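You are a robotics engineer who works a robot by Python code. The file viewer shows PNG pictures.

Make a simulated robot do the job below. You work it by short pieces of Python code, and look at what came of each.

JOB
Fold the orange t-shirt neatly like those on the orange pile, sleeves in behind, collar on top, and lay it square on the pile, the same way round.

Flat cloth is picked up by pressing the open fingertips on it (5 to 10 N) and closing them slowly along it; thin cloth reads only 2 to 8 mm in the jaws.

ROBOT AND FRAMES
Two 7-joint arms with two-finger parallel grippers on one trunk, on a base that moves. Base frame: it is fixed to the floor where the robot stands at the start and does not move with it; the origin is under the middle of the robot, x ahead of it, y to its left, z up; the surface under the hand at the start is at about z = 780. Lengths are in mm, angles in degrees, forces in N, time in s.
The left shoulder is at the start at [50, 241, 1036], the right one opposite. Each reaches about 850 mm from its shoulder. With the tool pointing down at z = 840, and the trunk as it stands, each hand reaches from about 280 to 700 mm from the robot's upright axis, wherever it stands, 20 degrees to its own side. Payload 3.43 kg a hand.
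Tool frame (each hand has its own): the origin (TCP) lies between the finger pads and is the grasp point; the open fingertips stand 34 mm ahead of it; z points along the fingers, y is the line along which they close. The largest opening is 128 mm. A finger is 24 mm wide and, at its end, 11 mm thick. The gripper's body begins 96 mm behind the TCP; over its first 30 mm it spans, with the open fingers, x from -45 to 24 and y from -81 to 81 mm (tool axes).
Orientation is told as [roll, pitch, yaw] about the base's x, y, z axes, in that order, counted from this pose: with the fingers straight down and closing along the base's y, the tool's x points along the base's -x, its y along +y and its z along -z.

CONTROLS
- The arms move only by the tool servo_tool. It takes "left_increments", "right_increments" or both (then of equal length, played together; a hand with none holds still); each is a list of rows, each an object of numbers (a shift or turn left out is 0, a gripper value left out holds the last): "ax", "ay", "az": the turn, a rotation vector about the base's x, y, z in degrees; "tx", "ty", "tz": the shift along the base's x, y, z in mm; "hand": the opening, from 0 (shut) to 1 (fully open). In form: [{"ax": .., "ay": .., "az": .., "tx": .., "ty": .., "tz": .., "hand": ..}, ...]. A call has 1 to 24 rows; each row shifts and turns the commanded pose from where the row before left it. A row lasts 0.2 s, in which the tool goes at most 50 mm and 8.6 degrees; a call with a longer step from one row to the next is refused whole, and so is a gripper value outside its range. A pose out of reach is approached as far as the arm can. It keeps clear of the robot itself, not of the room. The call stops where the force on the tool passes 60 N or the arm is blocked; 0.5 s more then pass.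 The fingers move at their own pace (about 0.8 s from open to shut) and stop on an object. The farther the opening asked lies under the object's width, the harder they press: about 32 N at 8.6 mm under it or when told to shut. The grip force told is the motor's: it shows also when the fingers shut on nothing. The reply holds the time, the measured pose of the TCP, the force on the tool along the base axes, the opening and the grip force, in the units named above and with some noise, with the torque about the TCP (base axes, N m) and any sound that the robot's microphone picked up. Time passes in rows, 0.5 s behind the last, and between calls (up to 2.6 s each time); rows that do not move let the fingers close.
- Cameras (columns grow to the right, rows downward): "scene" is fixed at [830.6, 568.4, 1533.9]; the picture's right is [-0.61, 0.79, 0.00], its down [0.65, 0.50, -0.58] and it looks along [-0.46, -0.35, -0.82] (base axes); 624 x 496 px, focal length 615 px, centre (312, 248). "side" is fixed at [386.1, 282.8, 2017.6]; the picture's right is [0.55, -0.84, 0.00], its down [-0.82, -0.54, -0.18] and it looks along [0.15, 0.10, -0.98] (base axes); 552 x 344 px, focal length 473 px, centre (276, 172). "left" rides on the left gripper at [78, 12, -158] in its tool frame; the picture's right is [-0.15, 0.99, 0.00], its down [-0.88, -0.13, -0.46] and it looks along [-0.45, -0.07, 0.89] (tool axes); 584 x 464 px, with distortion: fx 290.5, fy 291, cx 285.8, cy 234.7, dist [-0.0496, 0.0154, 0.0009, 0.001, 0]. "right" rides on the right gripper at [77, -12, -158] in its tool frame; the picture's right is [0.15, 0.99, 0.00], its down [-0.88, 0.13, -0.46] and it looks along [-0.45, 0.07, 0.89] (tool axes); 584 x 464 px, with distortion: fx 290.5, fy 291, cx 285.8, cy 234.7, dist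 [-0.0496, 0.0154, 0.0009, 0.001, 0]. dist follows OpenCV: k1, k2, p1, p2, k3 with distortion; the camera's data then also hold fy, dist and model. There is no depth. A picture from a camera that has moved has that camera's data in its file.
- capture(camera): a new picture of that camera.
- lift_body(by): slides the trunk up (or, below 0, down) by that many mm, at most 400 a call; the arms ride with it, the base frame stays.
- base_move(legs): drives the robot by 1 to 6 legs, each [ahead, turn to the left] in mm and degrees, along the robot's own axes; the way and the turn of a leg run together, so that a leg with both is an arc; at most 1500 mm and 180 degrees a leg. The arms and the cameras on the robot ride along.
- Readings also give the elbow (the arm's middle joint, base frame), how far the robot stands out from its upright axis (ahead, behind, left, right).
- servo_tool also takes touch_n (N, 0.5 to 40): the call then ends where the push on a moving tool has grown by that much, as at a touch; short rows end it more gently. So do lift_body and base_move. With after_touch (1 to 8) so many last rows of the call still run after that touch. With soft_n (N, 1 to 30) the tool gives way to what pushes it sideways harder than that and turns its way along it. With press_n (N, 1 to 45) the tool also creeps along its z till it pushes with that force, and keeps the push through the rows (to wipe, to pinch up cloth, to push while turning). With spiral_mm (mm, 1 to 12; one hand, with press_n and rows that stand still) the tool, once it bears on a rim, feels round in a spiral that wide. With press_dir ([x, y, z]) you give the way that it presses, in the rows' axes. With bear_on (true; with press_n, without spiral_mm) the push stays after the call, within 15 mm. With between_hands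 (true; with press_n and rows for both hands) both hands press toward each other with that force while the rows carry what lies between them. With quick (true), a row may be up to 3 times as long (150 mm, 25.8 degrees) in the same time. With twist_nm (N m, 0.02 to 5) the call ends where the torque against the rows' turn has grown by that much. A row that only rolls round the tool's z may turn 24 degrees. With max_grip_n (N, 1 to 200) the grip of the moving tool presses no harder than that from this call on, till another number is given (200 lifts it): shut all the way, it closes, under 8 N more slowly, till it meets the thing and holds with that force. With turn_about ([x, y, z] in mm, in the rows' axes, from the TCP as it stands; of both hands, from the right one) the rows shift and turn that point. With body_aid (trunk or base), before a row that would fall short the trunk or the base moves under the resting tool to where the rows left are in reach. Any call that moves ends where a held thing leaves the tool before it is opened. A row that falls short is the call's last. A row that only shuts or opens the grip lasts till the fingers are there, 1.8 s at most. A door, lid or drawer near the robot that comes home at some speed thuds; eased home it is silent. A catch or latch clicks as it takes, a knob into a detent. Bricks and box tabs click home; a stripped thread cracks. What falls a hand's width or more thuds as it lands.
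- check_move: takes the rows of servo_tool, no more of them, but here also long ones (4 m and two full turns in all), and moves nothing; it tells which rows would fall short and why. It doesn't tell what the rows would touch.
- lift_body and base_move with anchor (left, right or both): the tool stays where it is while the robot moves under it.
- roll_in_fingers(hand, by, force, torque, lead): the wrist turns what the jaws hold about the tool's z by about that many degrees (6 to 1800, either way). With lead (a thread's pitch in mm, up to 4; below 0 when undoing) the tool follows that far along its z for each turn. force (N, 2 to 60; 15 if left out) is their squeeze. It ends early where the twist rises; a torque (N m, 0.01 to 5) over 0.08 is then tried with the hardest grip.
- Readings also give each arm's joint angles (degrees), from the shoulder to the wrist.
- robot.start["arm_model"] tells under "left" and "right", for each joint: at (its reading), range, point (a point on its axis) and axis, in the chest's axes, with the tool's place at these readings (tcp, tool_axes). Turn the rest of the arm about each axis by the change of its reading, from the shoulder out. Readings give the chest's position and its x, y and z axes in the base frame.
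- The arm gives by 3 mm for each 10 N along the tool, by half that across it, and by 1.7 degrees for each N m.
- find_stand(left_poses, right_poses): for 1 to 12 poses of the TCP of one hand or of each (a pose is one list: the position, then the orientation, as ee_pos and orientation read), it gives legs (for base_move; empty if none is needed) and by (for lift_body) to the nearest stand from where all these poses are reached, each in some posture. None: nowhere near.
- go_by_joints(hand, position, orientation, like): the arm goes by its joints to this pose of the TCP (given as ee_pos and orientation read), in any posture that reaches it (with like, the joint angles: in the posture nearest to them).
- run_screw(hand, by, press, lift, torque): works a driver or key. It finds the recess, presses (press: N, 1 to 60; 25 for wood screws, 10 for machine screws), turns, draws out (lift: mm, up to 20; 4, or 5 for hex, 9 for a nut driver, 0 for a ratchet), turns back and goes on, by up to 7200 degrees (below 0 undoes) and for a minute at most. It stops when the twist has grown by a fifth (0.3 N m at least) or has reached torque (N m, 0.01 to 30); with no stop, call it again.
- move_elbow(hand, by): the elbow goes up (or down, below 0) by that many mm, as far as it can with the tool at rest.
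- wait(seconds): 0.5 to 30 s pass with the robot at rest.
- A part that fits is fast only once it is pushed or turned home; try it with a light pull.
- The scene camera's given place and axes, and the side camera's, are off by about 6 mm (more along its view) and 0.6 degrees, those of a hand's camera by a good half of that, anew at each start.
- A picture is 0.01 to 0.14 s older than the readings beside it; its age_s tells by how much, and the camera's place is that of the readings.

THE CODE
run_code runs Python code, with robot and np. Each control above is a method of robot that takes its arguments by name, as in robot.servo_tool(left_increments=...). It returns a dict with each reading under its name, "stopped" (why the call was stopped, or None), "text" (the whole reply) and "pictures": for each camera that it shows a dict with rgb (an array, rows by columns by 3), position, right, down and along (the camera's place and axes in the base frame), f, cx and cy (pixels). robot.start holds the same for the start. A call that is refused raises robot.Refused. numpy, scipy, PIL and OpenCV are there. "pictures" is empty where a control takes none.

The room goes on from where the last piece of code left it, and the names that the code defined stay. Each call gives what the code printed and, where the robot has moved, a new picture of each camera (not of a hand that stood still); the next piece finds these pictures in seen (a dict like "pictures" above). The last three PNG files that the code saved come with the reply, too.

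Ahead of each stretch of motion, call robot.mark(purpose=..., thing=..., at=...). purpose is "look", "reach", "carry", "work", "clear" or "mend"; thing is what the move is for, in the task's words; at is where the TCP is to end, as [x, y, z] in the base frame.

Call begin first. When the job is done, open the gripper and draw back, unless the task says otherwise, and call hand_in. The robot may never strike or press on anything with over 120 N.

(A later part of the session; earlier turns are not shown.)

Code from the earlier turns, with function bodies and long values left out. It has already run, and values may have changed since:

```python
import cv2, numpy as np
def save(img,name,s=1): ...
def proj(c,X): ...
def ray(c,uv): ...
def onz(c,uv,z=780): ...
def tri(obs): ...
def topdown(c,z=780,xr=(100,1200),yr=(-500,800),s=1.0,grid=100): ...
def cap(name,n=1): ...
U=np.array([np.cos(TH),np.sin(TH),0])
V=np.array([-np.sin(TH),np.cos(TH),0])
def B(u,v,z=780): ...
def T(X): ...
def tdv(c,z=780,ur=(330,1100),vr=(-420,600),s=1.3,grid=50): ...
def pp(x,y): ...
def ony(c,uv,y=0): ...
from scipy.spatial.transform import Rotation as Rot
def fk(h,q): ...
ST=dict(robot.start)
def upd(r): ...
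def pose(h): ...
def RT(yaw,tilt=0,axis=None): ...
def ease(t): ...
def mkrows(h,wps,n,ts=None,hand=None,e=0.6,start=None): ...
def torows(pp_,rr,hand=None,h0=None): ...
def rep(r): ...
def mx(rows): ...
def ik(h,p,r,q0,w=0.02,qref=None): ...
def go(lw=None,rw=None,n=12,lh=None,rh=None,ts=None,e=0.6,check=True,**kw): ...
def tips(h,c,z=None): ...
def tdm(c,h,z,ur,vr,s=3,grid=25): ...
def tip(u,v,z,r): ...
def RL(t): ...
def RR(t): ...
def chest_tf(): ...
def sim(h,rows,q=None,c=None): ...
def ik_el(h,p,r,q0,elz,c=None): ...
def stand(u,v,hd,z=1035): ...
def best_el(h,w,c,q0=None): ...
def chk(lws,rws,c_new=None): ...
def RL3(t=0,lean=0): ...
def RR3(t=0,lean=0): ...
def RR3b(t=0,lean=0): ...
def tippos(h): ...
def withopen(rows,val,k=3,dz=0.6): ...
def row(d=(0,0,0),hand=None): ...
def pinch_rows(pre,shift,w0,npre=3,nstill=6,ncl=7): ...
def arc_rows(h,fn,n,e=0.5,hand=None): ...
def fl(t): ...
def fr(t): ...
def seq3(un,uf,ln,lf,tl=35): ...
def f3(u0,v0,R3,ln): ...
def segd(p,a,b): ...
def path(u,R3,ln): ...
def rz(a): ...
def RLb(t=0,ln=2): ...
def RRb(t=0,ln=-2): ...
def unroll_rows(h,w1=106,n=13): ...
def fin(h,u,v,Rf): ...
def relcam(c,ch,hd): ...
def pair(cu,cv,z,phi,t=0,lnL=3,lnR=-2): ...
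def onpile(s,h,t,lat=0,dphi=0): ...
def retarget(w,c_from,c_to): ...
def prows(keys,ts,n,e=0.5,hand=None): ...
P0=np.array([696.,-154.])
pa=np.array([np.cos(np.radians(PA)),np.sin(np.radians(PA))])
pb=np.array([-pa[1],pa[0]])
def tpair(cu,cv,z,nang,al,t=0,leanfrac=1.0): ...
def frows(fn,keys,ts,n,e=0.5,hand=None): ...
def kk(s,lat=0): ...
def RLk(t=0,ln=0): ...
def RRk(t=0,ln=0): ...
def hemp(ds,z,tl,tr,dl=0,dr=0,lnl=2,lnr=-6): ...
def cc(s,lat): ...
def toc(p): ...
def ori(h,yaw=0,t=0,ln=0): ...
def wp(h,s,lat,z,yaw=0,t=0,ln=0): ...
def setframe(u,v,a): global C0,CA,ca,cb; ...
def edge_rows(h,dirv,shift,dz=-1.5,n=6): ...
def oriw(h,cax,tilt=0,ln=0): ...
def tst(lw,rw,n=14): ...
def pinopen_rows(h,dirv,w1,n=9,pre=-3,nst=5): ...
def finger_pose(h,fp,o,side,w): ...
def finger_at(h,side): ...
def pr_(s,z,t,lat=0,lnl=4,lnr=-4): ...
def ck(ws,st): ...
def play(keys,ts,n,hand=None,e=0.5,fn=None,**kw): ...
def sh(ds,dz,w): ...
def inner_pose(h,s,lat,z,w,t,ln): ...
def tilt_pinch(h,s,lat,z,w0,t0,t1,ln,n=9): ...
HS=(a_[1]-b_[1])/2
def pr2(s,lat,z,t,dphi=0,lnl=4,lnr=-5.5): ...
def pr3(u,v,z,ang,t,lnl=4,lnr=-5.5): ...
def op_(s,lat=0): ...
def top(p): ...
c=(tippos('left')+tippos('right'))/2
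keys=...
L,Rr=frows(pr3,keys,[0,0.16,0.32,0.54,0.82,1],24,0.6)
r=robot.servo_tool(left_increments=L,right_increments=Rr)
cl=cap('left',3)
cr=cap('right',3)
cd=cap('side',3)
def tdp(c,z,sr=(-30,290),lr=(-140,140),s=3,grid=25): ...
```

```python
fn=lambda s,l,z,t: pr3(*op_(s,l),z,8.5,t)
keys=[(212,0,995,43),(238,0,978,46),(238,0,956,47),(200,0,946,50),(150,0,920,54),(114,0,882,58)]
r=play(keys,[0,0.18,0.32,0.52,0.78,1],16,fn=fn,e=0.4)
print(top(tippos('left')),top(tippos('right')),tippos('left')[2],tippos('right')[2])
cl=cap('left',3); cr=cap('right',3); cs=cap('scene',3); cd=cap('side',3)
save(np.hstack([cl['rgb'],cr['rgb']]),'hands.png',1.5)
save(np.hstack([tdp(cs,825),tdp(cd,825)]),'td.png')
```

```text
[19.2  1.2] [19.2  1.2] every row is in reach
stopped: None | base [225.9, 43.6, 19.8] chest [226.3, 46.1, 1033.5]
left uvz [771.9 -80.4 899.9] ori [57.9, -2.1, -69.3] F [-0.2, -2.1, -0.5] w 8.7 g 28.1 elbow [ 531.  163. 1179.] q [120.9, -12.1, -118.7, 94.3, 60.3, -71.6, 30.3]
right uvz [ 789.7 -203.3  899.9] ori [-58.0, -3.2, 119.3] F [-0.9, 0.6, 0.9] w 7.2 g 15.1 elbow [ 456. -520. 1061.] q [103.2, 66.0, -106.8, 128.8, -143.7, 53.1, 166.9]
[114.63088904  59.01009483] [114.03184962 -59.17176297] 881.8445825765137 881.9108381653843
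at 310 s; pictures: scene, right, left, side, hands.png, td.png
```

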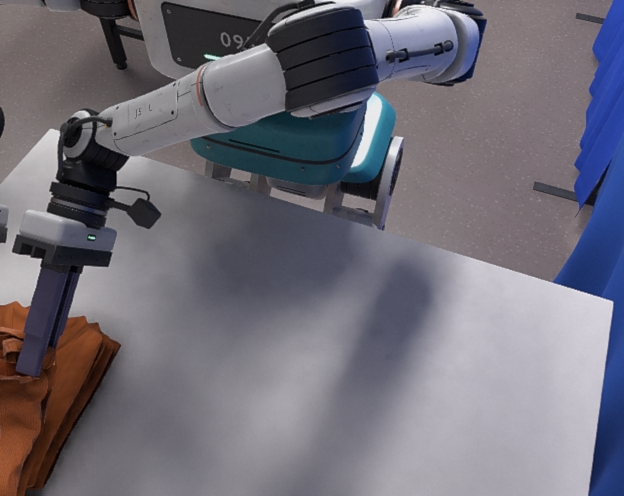

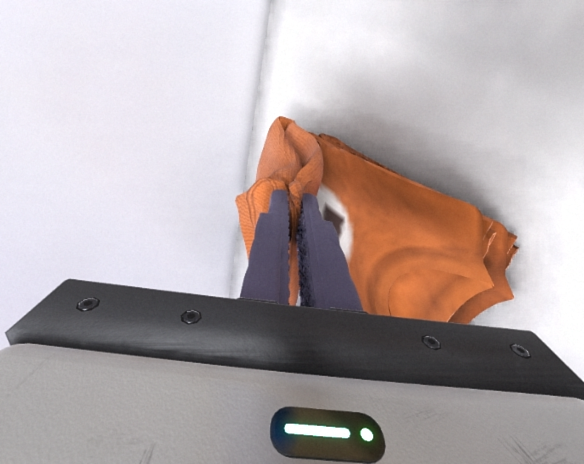

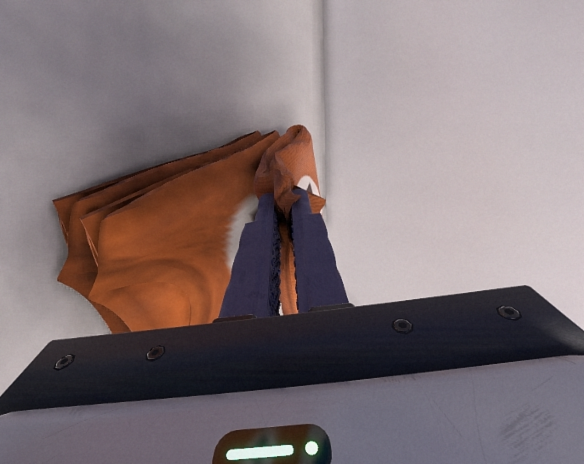

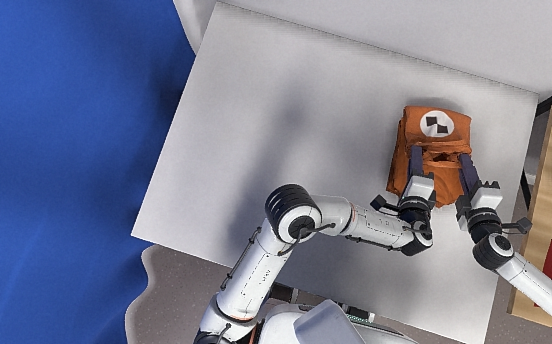

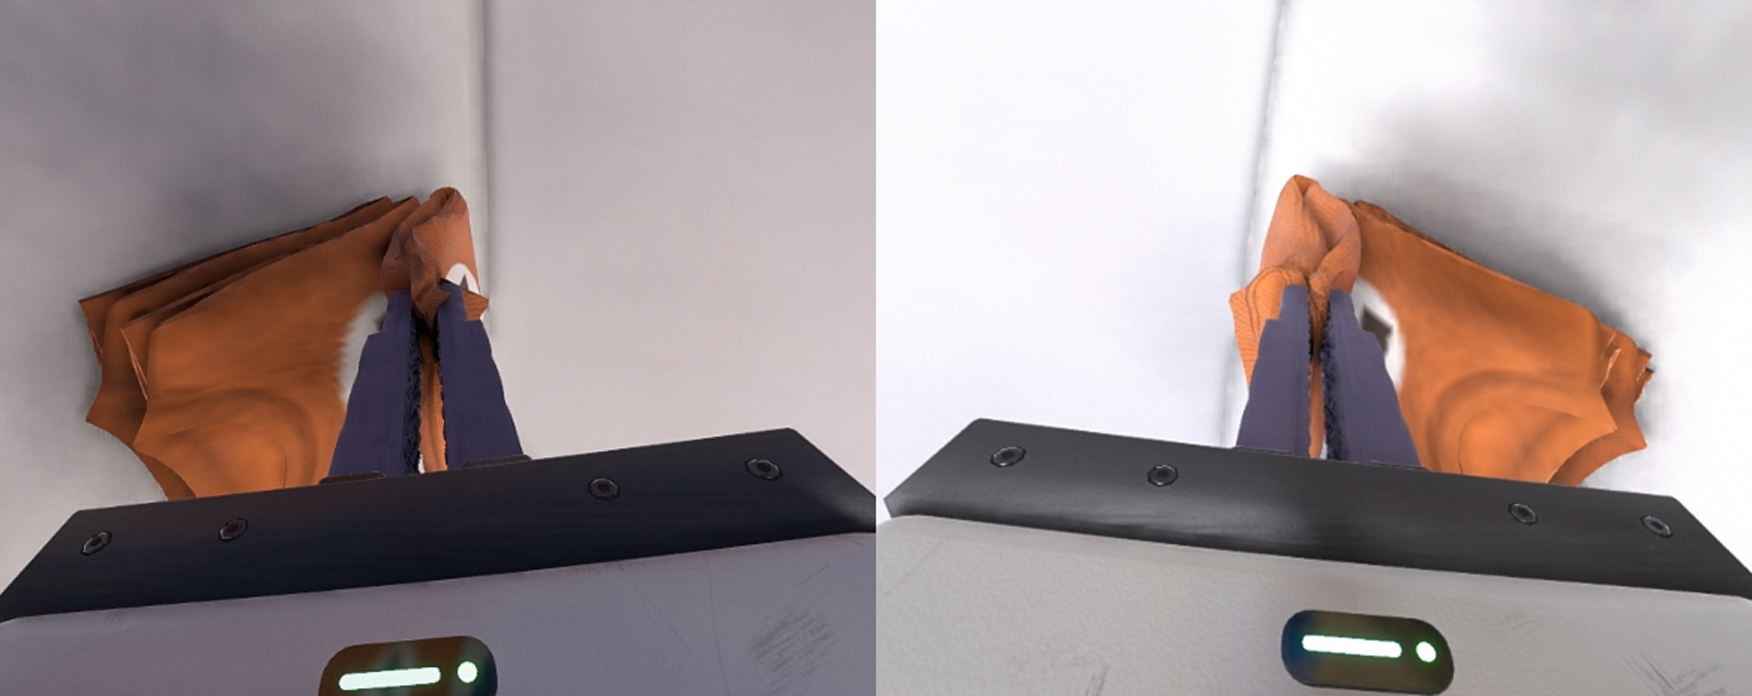

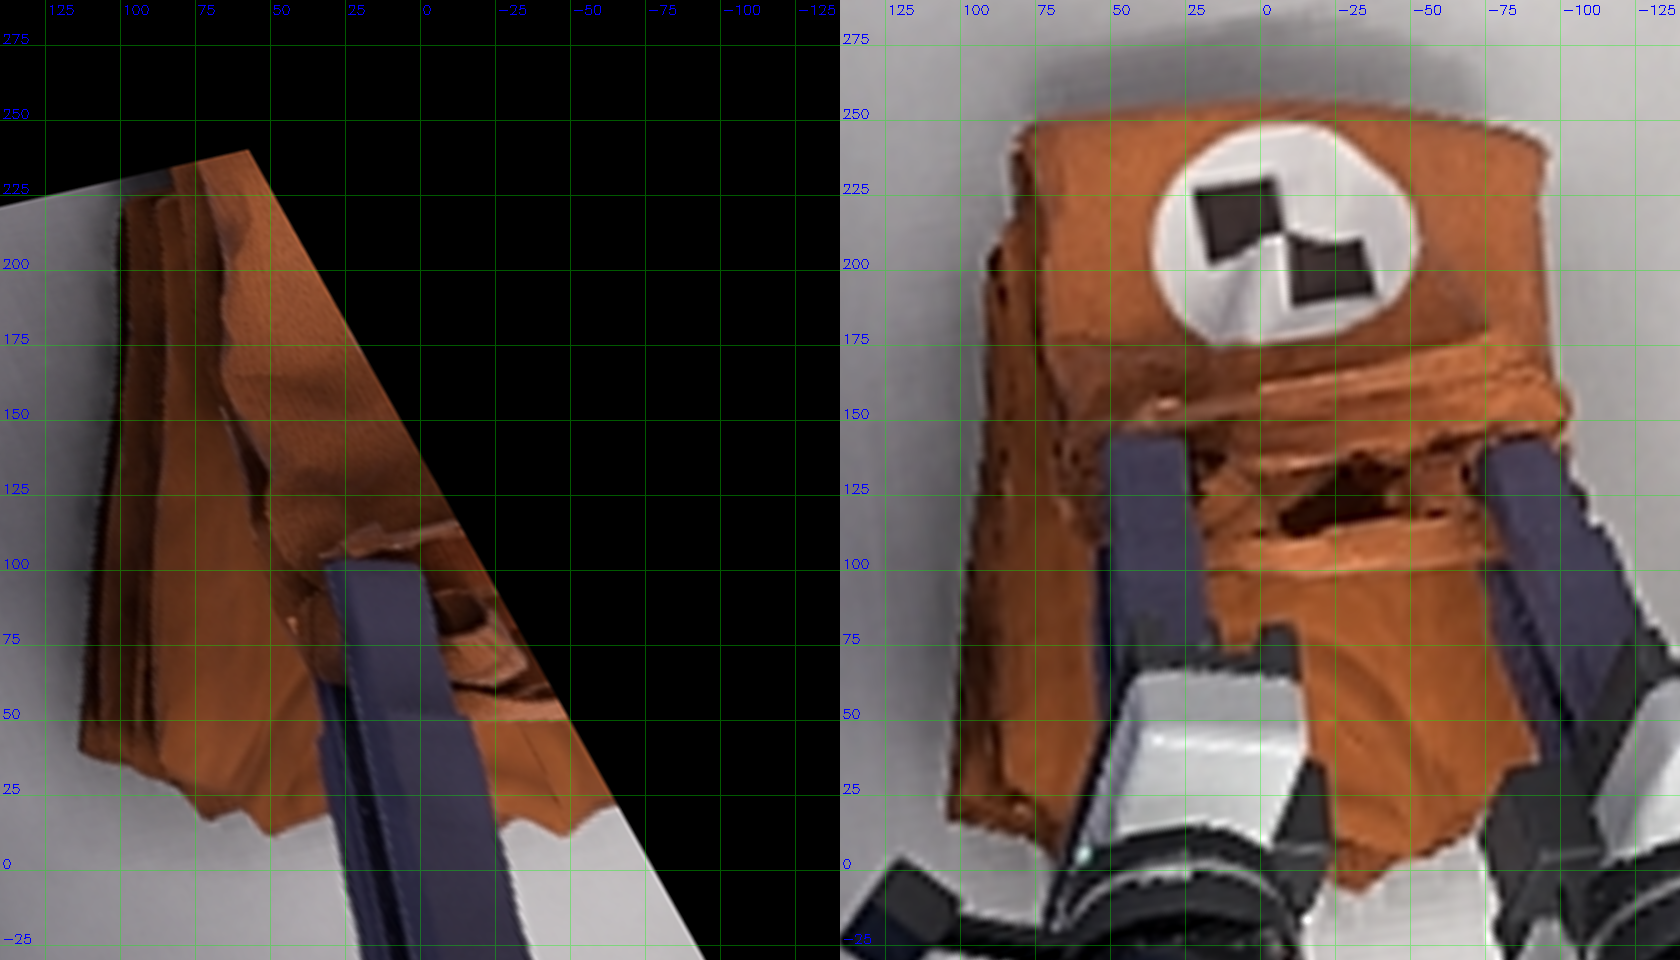

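```python
import inspect
cs=cap('side',4); cc_=cap('scene',4); cl=cap('left',2); cr=cap('right',2)
save(np.hstack([tdp(cs,825),tdp(cc_,825)]),'a.png')
save(cc_['rgb'],'b.png',2)
save(np.hstack([cl['rgb'],cr['rgb']]),'c.png',1.4)
for h in('left','right'): print(h,top(tippos(h)[:2]),tippos(h),ST[h+'_wrist_force'])
```

```text
left [114.63088904  59.01009483] [800.64952032 -78.69455591 881.84458258] [-0.2, -2.1, -0.5]
right [114.03184962 -59.17176297] [ 817.52545164 -195.66683169  881.91083817] [-0.9, 0.6, 0.9]
at 310 s; pictures: a.png, b.png, c.png
```

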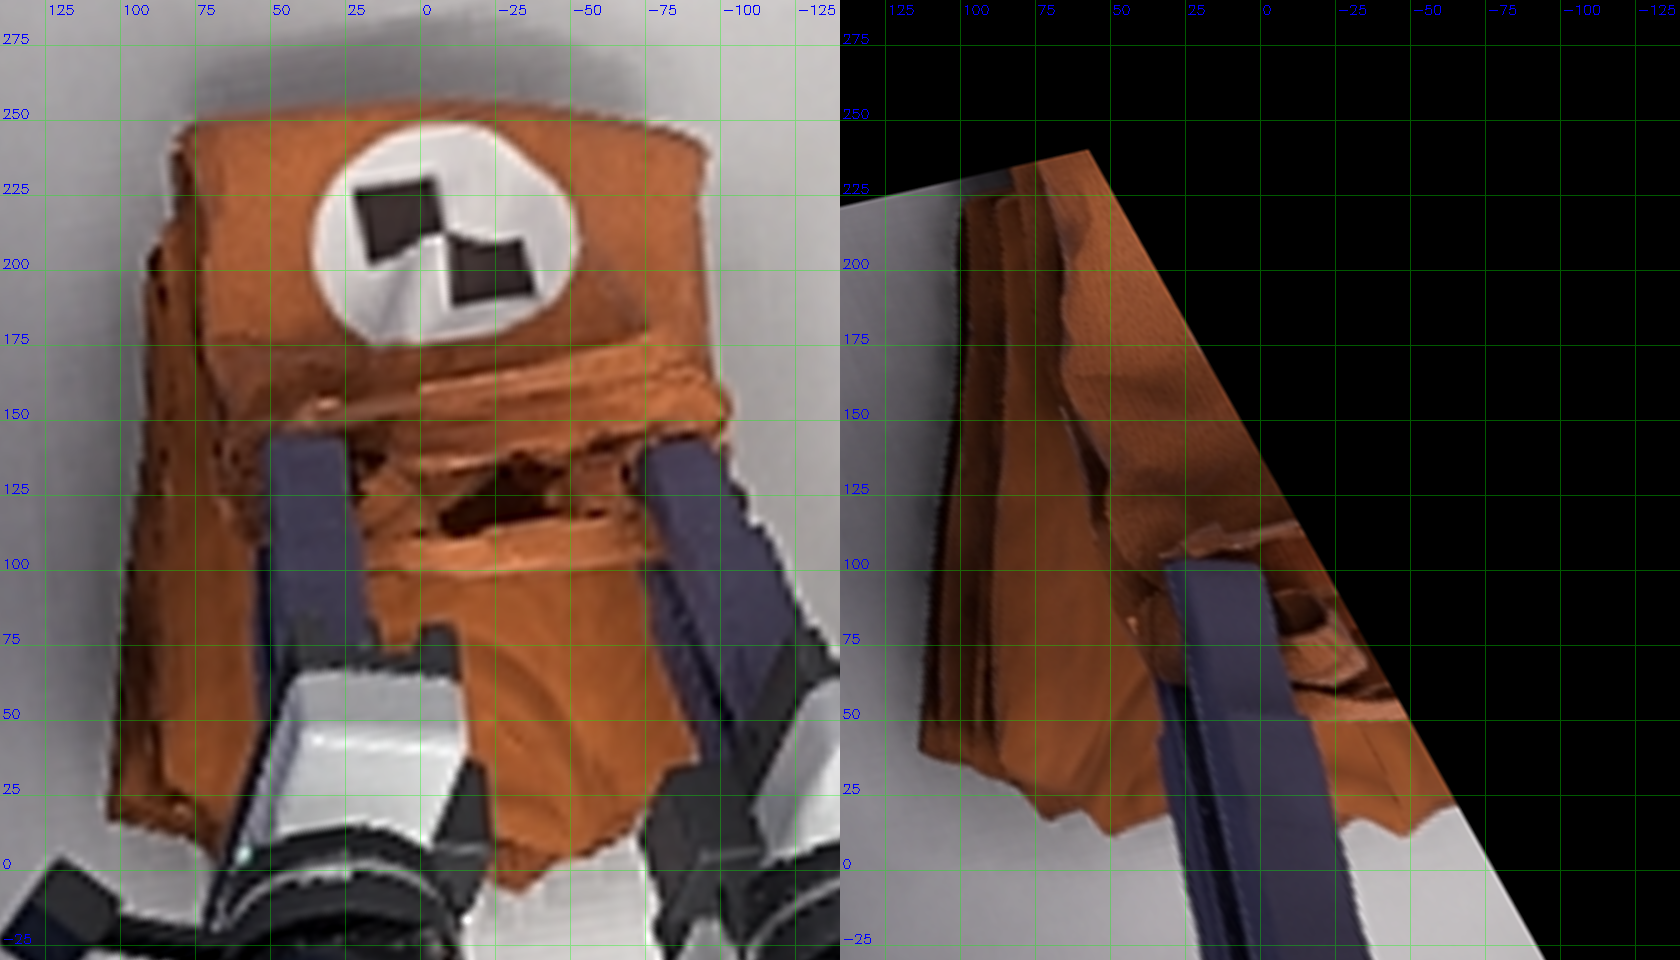

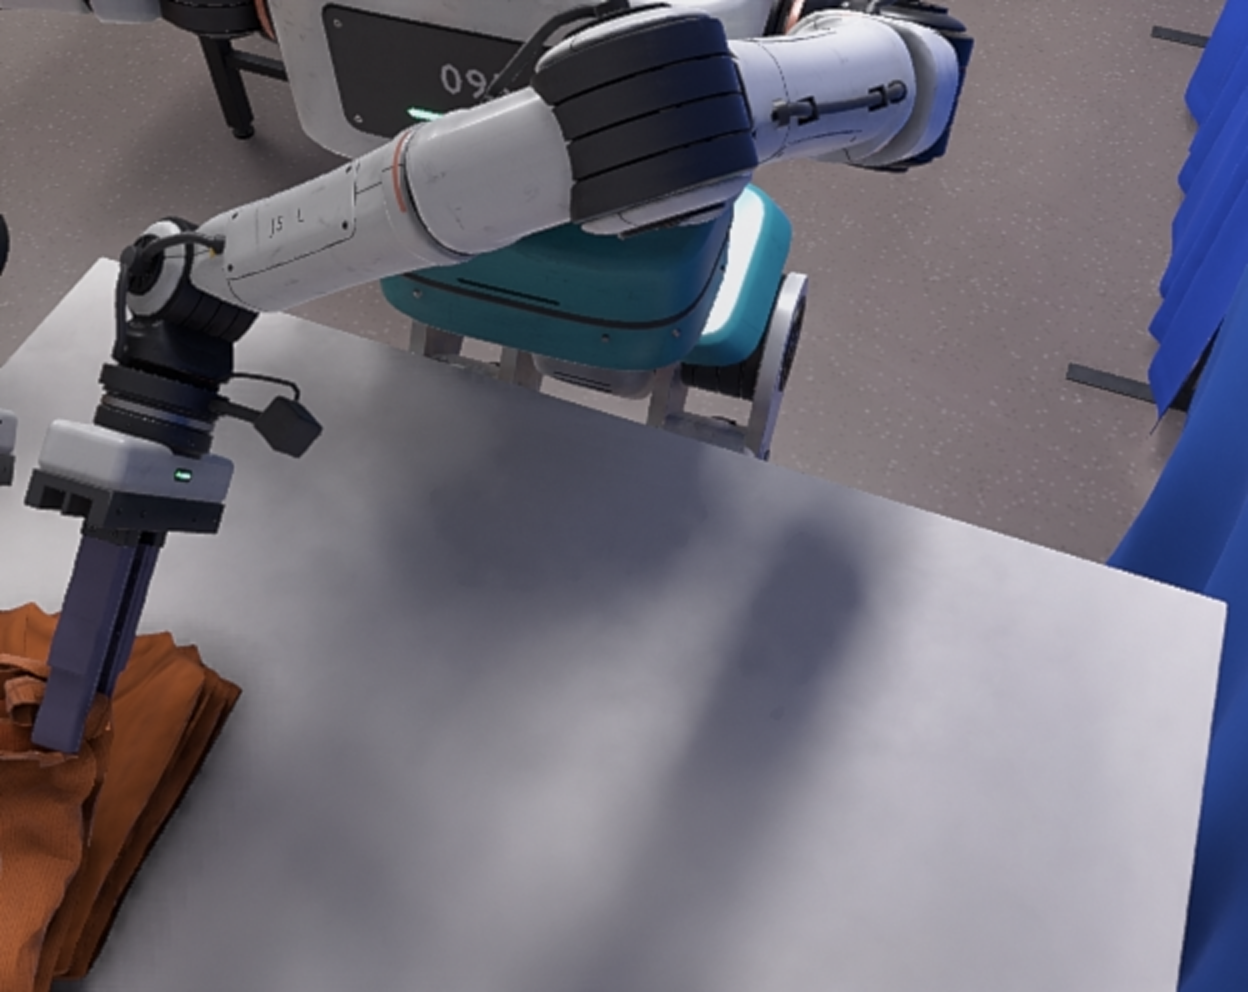

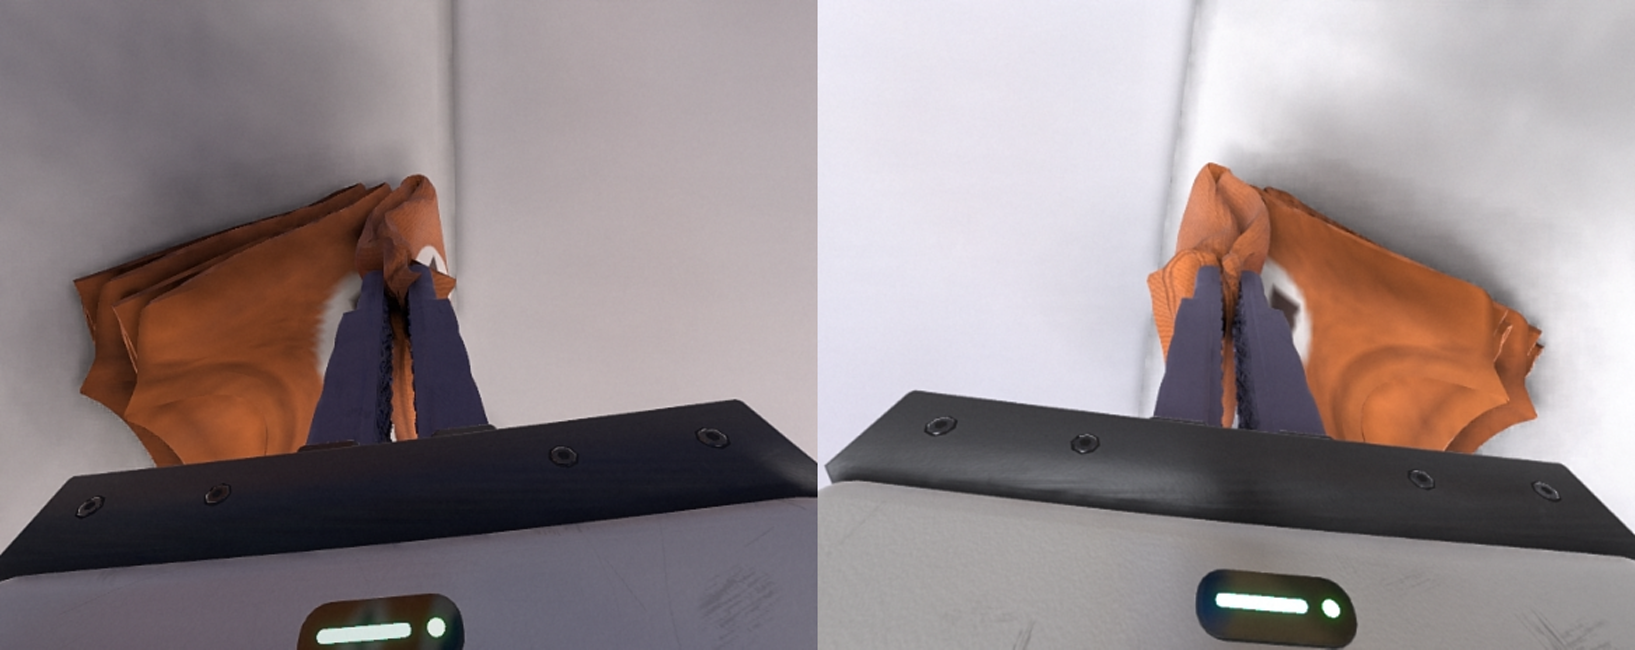

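```python
fnp=lambda s,l,z,t: pr3(*op_(s,l),z,8.5,t)
robot.mark(purpose='carry',thing='orange t-shirt, lay it square on the pile',at=[float(x) for x in fnp(84,1,840,57)[0][0]])
r=play([(114,0,882,58),(97,0.5,866,57.5),(85,1,842,57)],[0,0.5,1],8,fn=fnp)
cs=cap('side',4); cc_=cap('scene',4); cl=cap('left',2); cr=cap('right',2)
save(np.hstack([tdp(cs,825),tdp(cc_,825)]),'a.png')
save(np.hstack([cl['rgb'],cr['rgb']]),'c.png',1.4)
```

```text
[7.6 0.3] [7.6 0.4] every row is in reach
stopped: None | base [225.9, 43.6, 19.8] chest [226.2, 46.3, 1035.0]
left uvz [742.3 -83.9 861. ] ori [57.3, -2.3, -68.8] F [0.9, -1.3, 0.4] w 8.7 g 28.0 elbow [ 545.  159. 1146.] q [113.6, -13.0, -117.1, 97.9, 54.3, -78.9, 35.1]
right uvz [ 760.8 -206.7  861. ] ori [-57.4, -2.6, 118.9] F [-2.0, 0.9, 0.6] w 7.2 g 15.4 elbow [ 442. -528. 1018.] q [82.6, 69.4, -92.8, 133.9, -152.9, 57.4, 166.7]
at 312 s; pictures: scene, right, left, side, a.png, c.png
```

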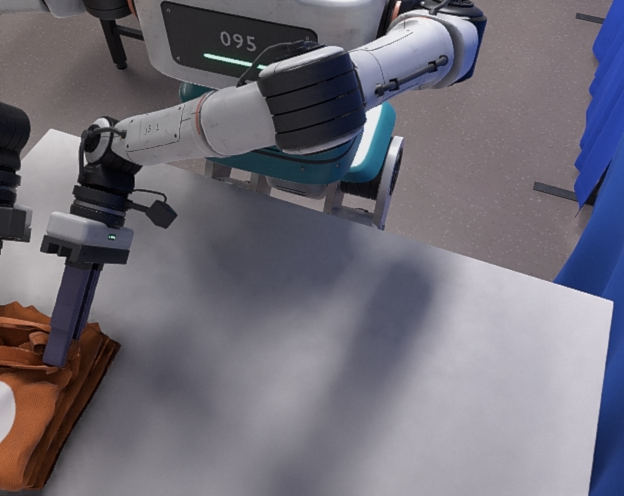

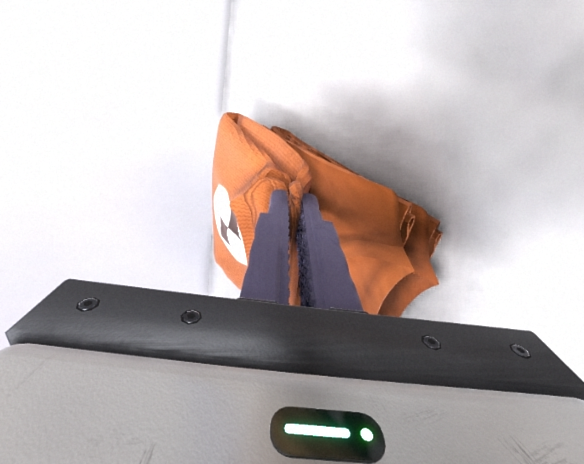

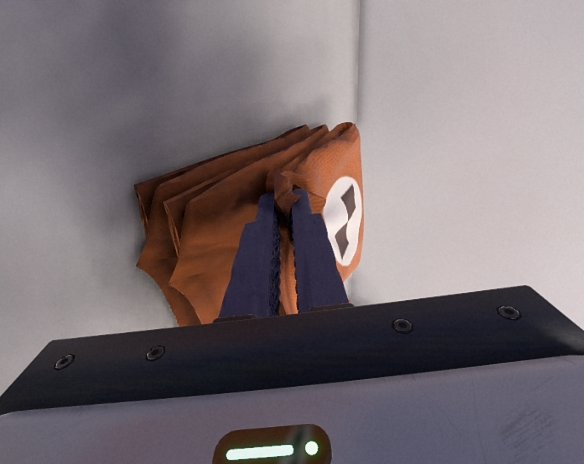

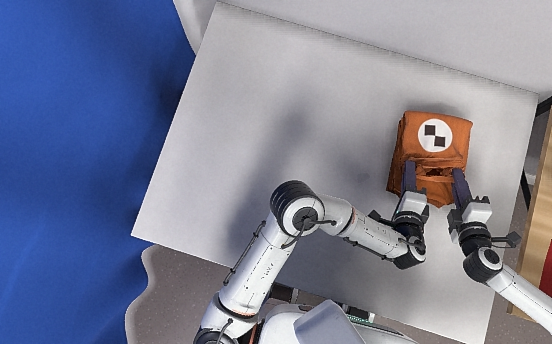

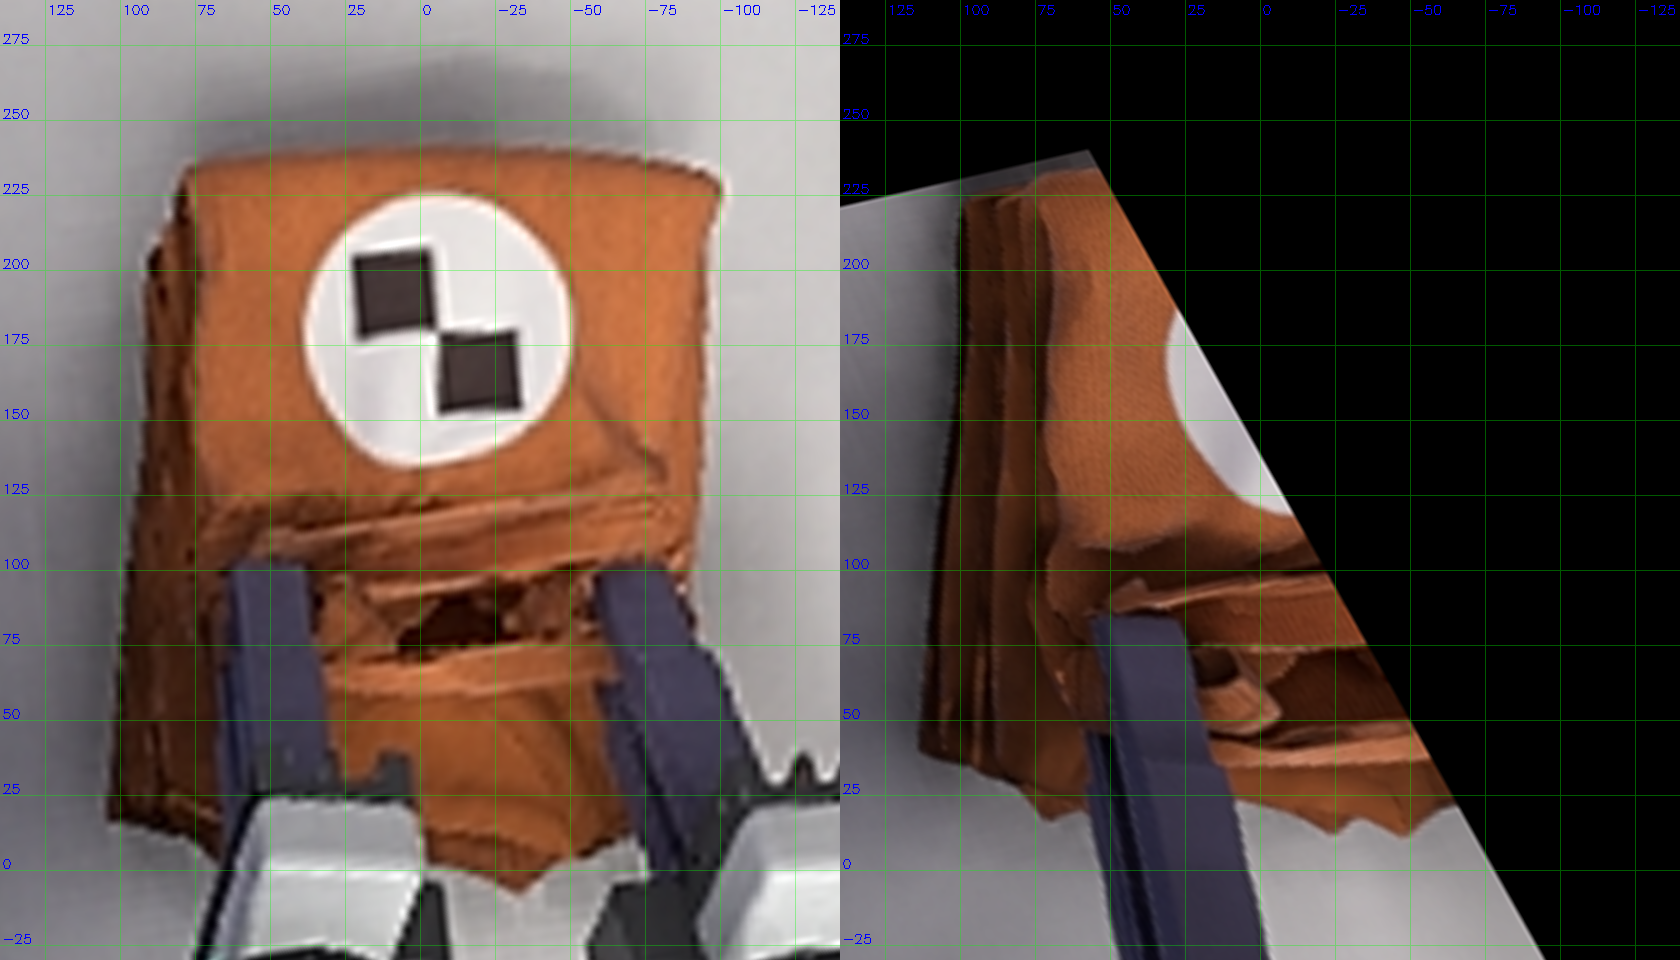

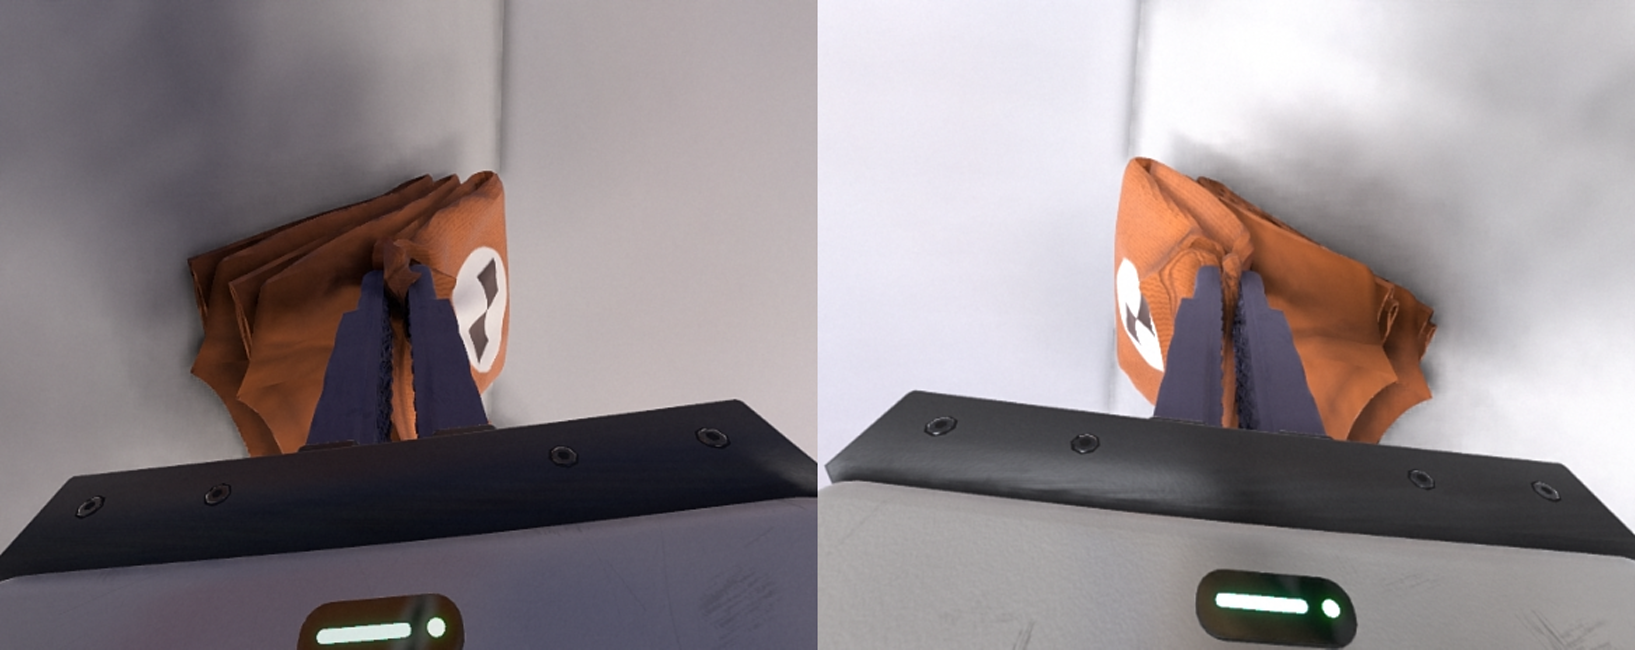

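```python
def ppx(c,s,l,z):
    X=B(*op_(s,l),z); return proj(c,np.array([X]))[0][0]
def totop(X):
    t=T(X); return np.r_[top(t[:2]),t[2]].round(1)
a=cr['rgb'][90:290,190:460]; b=cl['rgb'][90:290,120:390]
save(np.vstack([a,b]),'a.png',4)
save(cs['rgb'][95:220,375:490],'b.png',8)
```

```text
at 312 s; pictures: a.png, b.png
```

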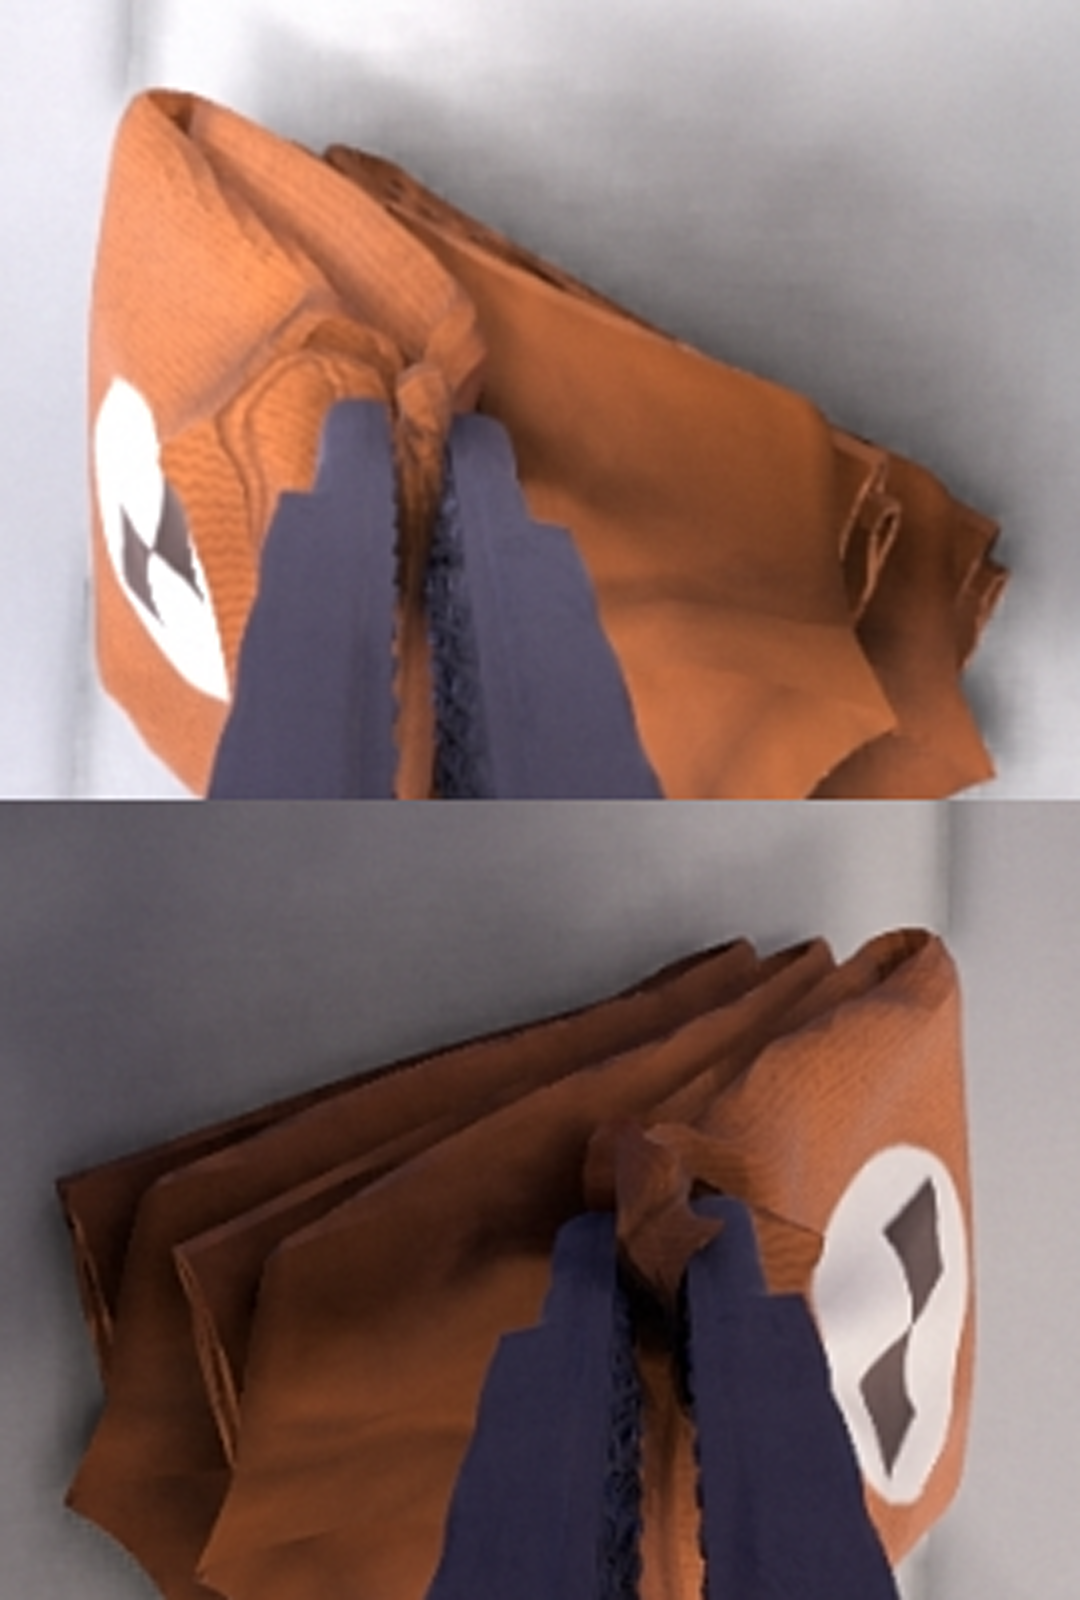

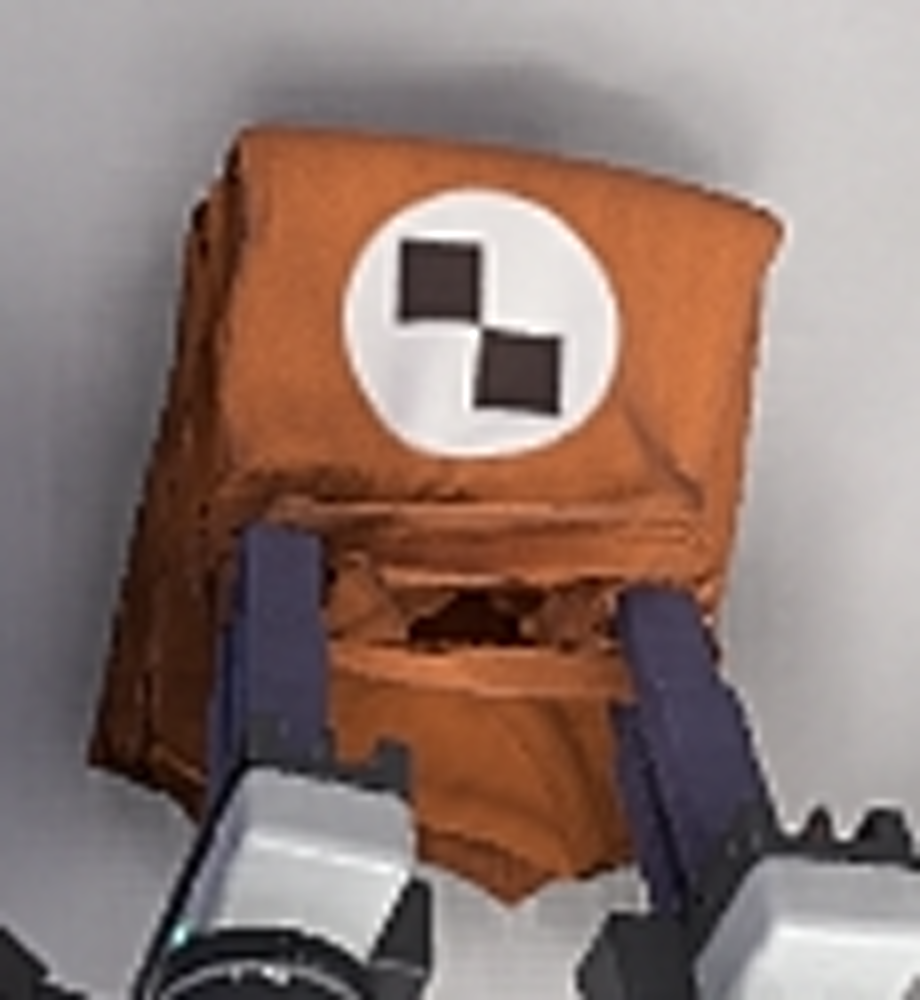

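```python
def sp(x,y): return np.array([375+(x+.5)/8-.5,95+(y+.5)/8-.5])
def rp(x,y): return np.array([190+(x+.5)/4-.5,90+(y+.5)/4-.5])
def lp(x,y): return np.array([120+(x+.5)/4-.5,90+(y-800+.5)/4-.5])
X,e=tri([(cs,sp(783,225)),(cr,rp(145,92))]); print('far right',totop(X),e)
X,e=tri([(cs,sp(240,135)),(cl,lp(935,935))]); print('far left',totop(X),e)
X,e=tri([(cl,lp(914,1322)),(cr,rp(152,552))]); print('logo',totop(X),e)
X,e=tri([(cl,lp(914,1322)),(cr,rp(152,552)),(cs,sp(482,327))]); print('logo',totop(X),e)
def onz(c,px,z):
    d=ray(c,px); p=np.array(c['position']); return totop(p+d*(z-p[2])/d[2])
for z in (795,805,812): print(z,'pile fr',onz(cr,rp(335,150),z),'pile fl top',onz(cl,lp(820,942),z),'pile fl low',onz(cl,lp(742,942),z-15))
for z in (812,820): print(z,'pile sh r',onz(cr,rp(820,410),z),'hem r',onz(cr,rp(885,455),z-8),'collar r',onz(cr,rp(893,728),z),'| sh l',onz(cl,lp(275,1245),z),'hem l',onz(cl,lp(175,1250),z-8),'collar l',onz(cl,lp(197,1578),z))
```

```text
far right [224.9 -95.5 833.5] [array([-0.7,  0.2]), array([-0.9, -1.7])]
far left [226.7  84.5 840.3] [array([-1. , -0.2]), array([0.4, 2.8])]
logo [171.1   6.2 850.4] [array([-2.7,  0.2]), array([-2.6, -0.2])]
logo [170.8   4.3 851. ] [array([-2.2,  2. ]), array([-3. , -1.4]), array([-1.1, -0. ])]
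795 pile fr [192.4 -88.5 795. ] pile fl top [252.2  80.5 795. ] pile fl low [233.2  85.2 780. ]
805 pile fr [176.  -92.6 805. ] pile fl top [232.1  84.9 805. ] pile fl low [215.9  89.  790. ]
812 pile fr [164.5 -95.5 812. ] pile fl top [218.  88. 812.] pile fl low [203.8  91.6 797. ]
812 pile sh r [ 26.1 -96.1 812. ] hem r [ 18.7 -91.7 804. ] collar r [ -3.  -60.8 812. ] | sh l [ 31.3  88.  812. ] hem l [ 20.3  91.4 804. ] collar l [-5.00e-01  4.87e+01  8.12e+02]
820 pile sh r [ 20.9 -99.4 820. ] hem r [ 14.2 -95.  812. ] collar r [ -6.5 -66.1 820. ] | sh l [ 25.8  91.5 820. ] hem l [ 15.7  94.6 812. ] collar l [ -4.2  54.5 820. ]
at 312 s; pictures: none, as the robot has not moved
```

```python
robot.mark(purpose='carry',thing='orange t-shirt, lay it square on the pile',at=[float(x) for x in fnp(75,1.5,831,56)[0][0]])
r=play([(85,1,842,57),(79,1.3,838,56.5),(75,1.5,831,56)],[0,0.5,1],5,fn=fnp)
cs=cap('side',4); cc_=cap('scene',4); cl=cap('left',2); cr=cap('right',2)
save(np.hstack([tdp(cs,835),tdp(cc_,835)]),'a.png')
a=cr['rgb'][90:290,190:460]; b=cl['rgb'][90:290,120:390]
save(np.vstack([a,b]),'c.png',4)
```

```text
[3.5 0.4] [3.5 0.6] every row is in reach
stopped: None | base [225.9, 43.6, 19.9] chest [226.1, 46.3, 1035.0]
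left uvz [733.2 -84.6 851. ] ori [56.5, -2.2, -68.7] F [1.9, -0.7, 2.0] w 8.7 g 28.5 elbow [ 547.  156. 1141.] q [112.7, -13.5, -117.3, 98.7, 54.2, -79.6, 36.3]
right uvz [ 751.9 -207.5  851. ] ori [-56.7, -3.4, 118.9] F [0.1, 1.1, 2.5] w 7.6 g 16.0 elbow [ 437. -531. 1015.] q [81.0, 70.4, -93.0, 135.0, -154.0, 56.9, 167.8]
at 313 s; pictures: scene, right, left, side, a.png, c.png
```

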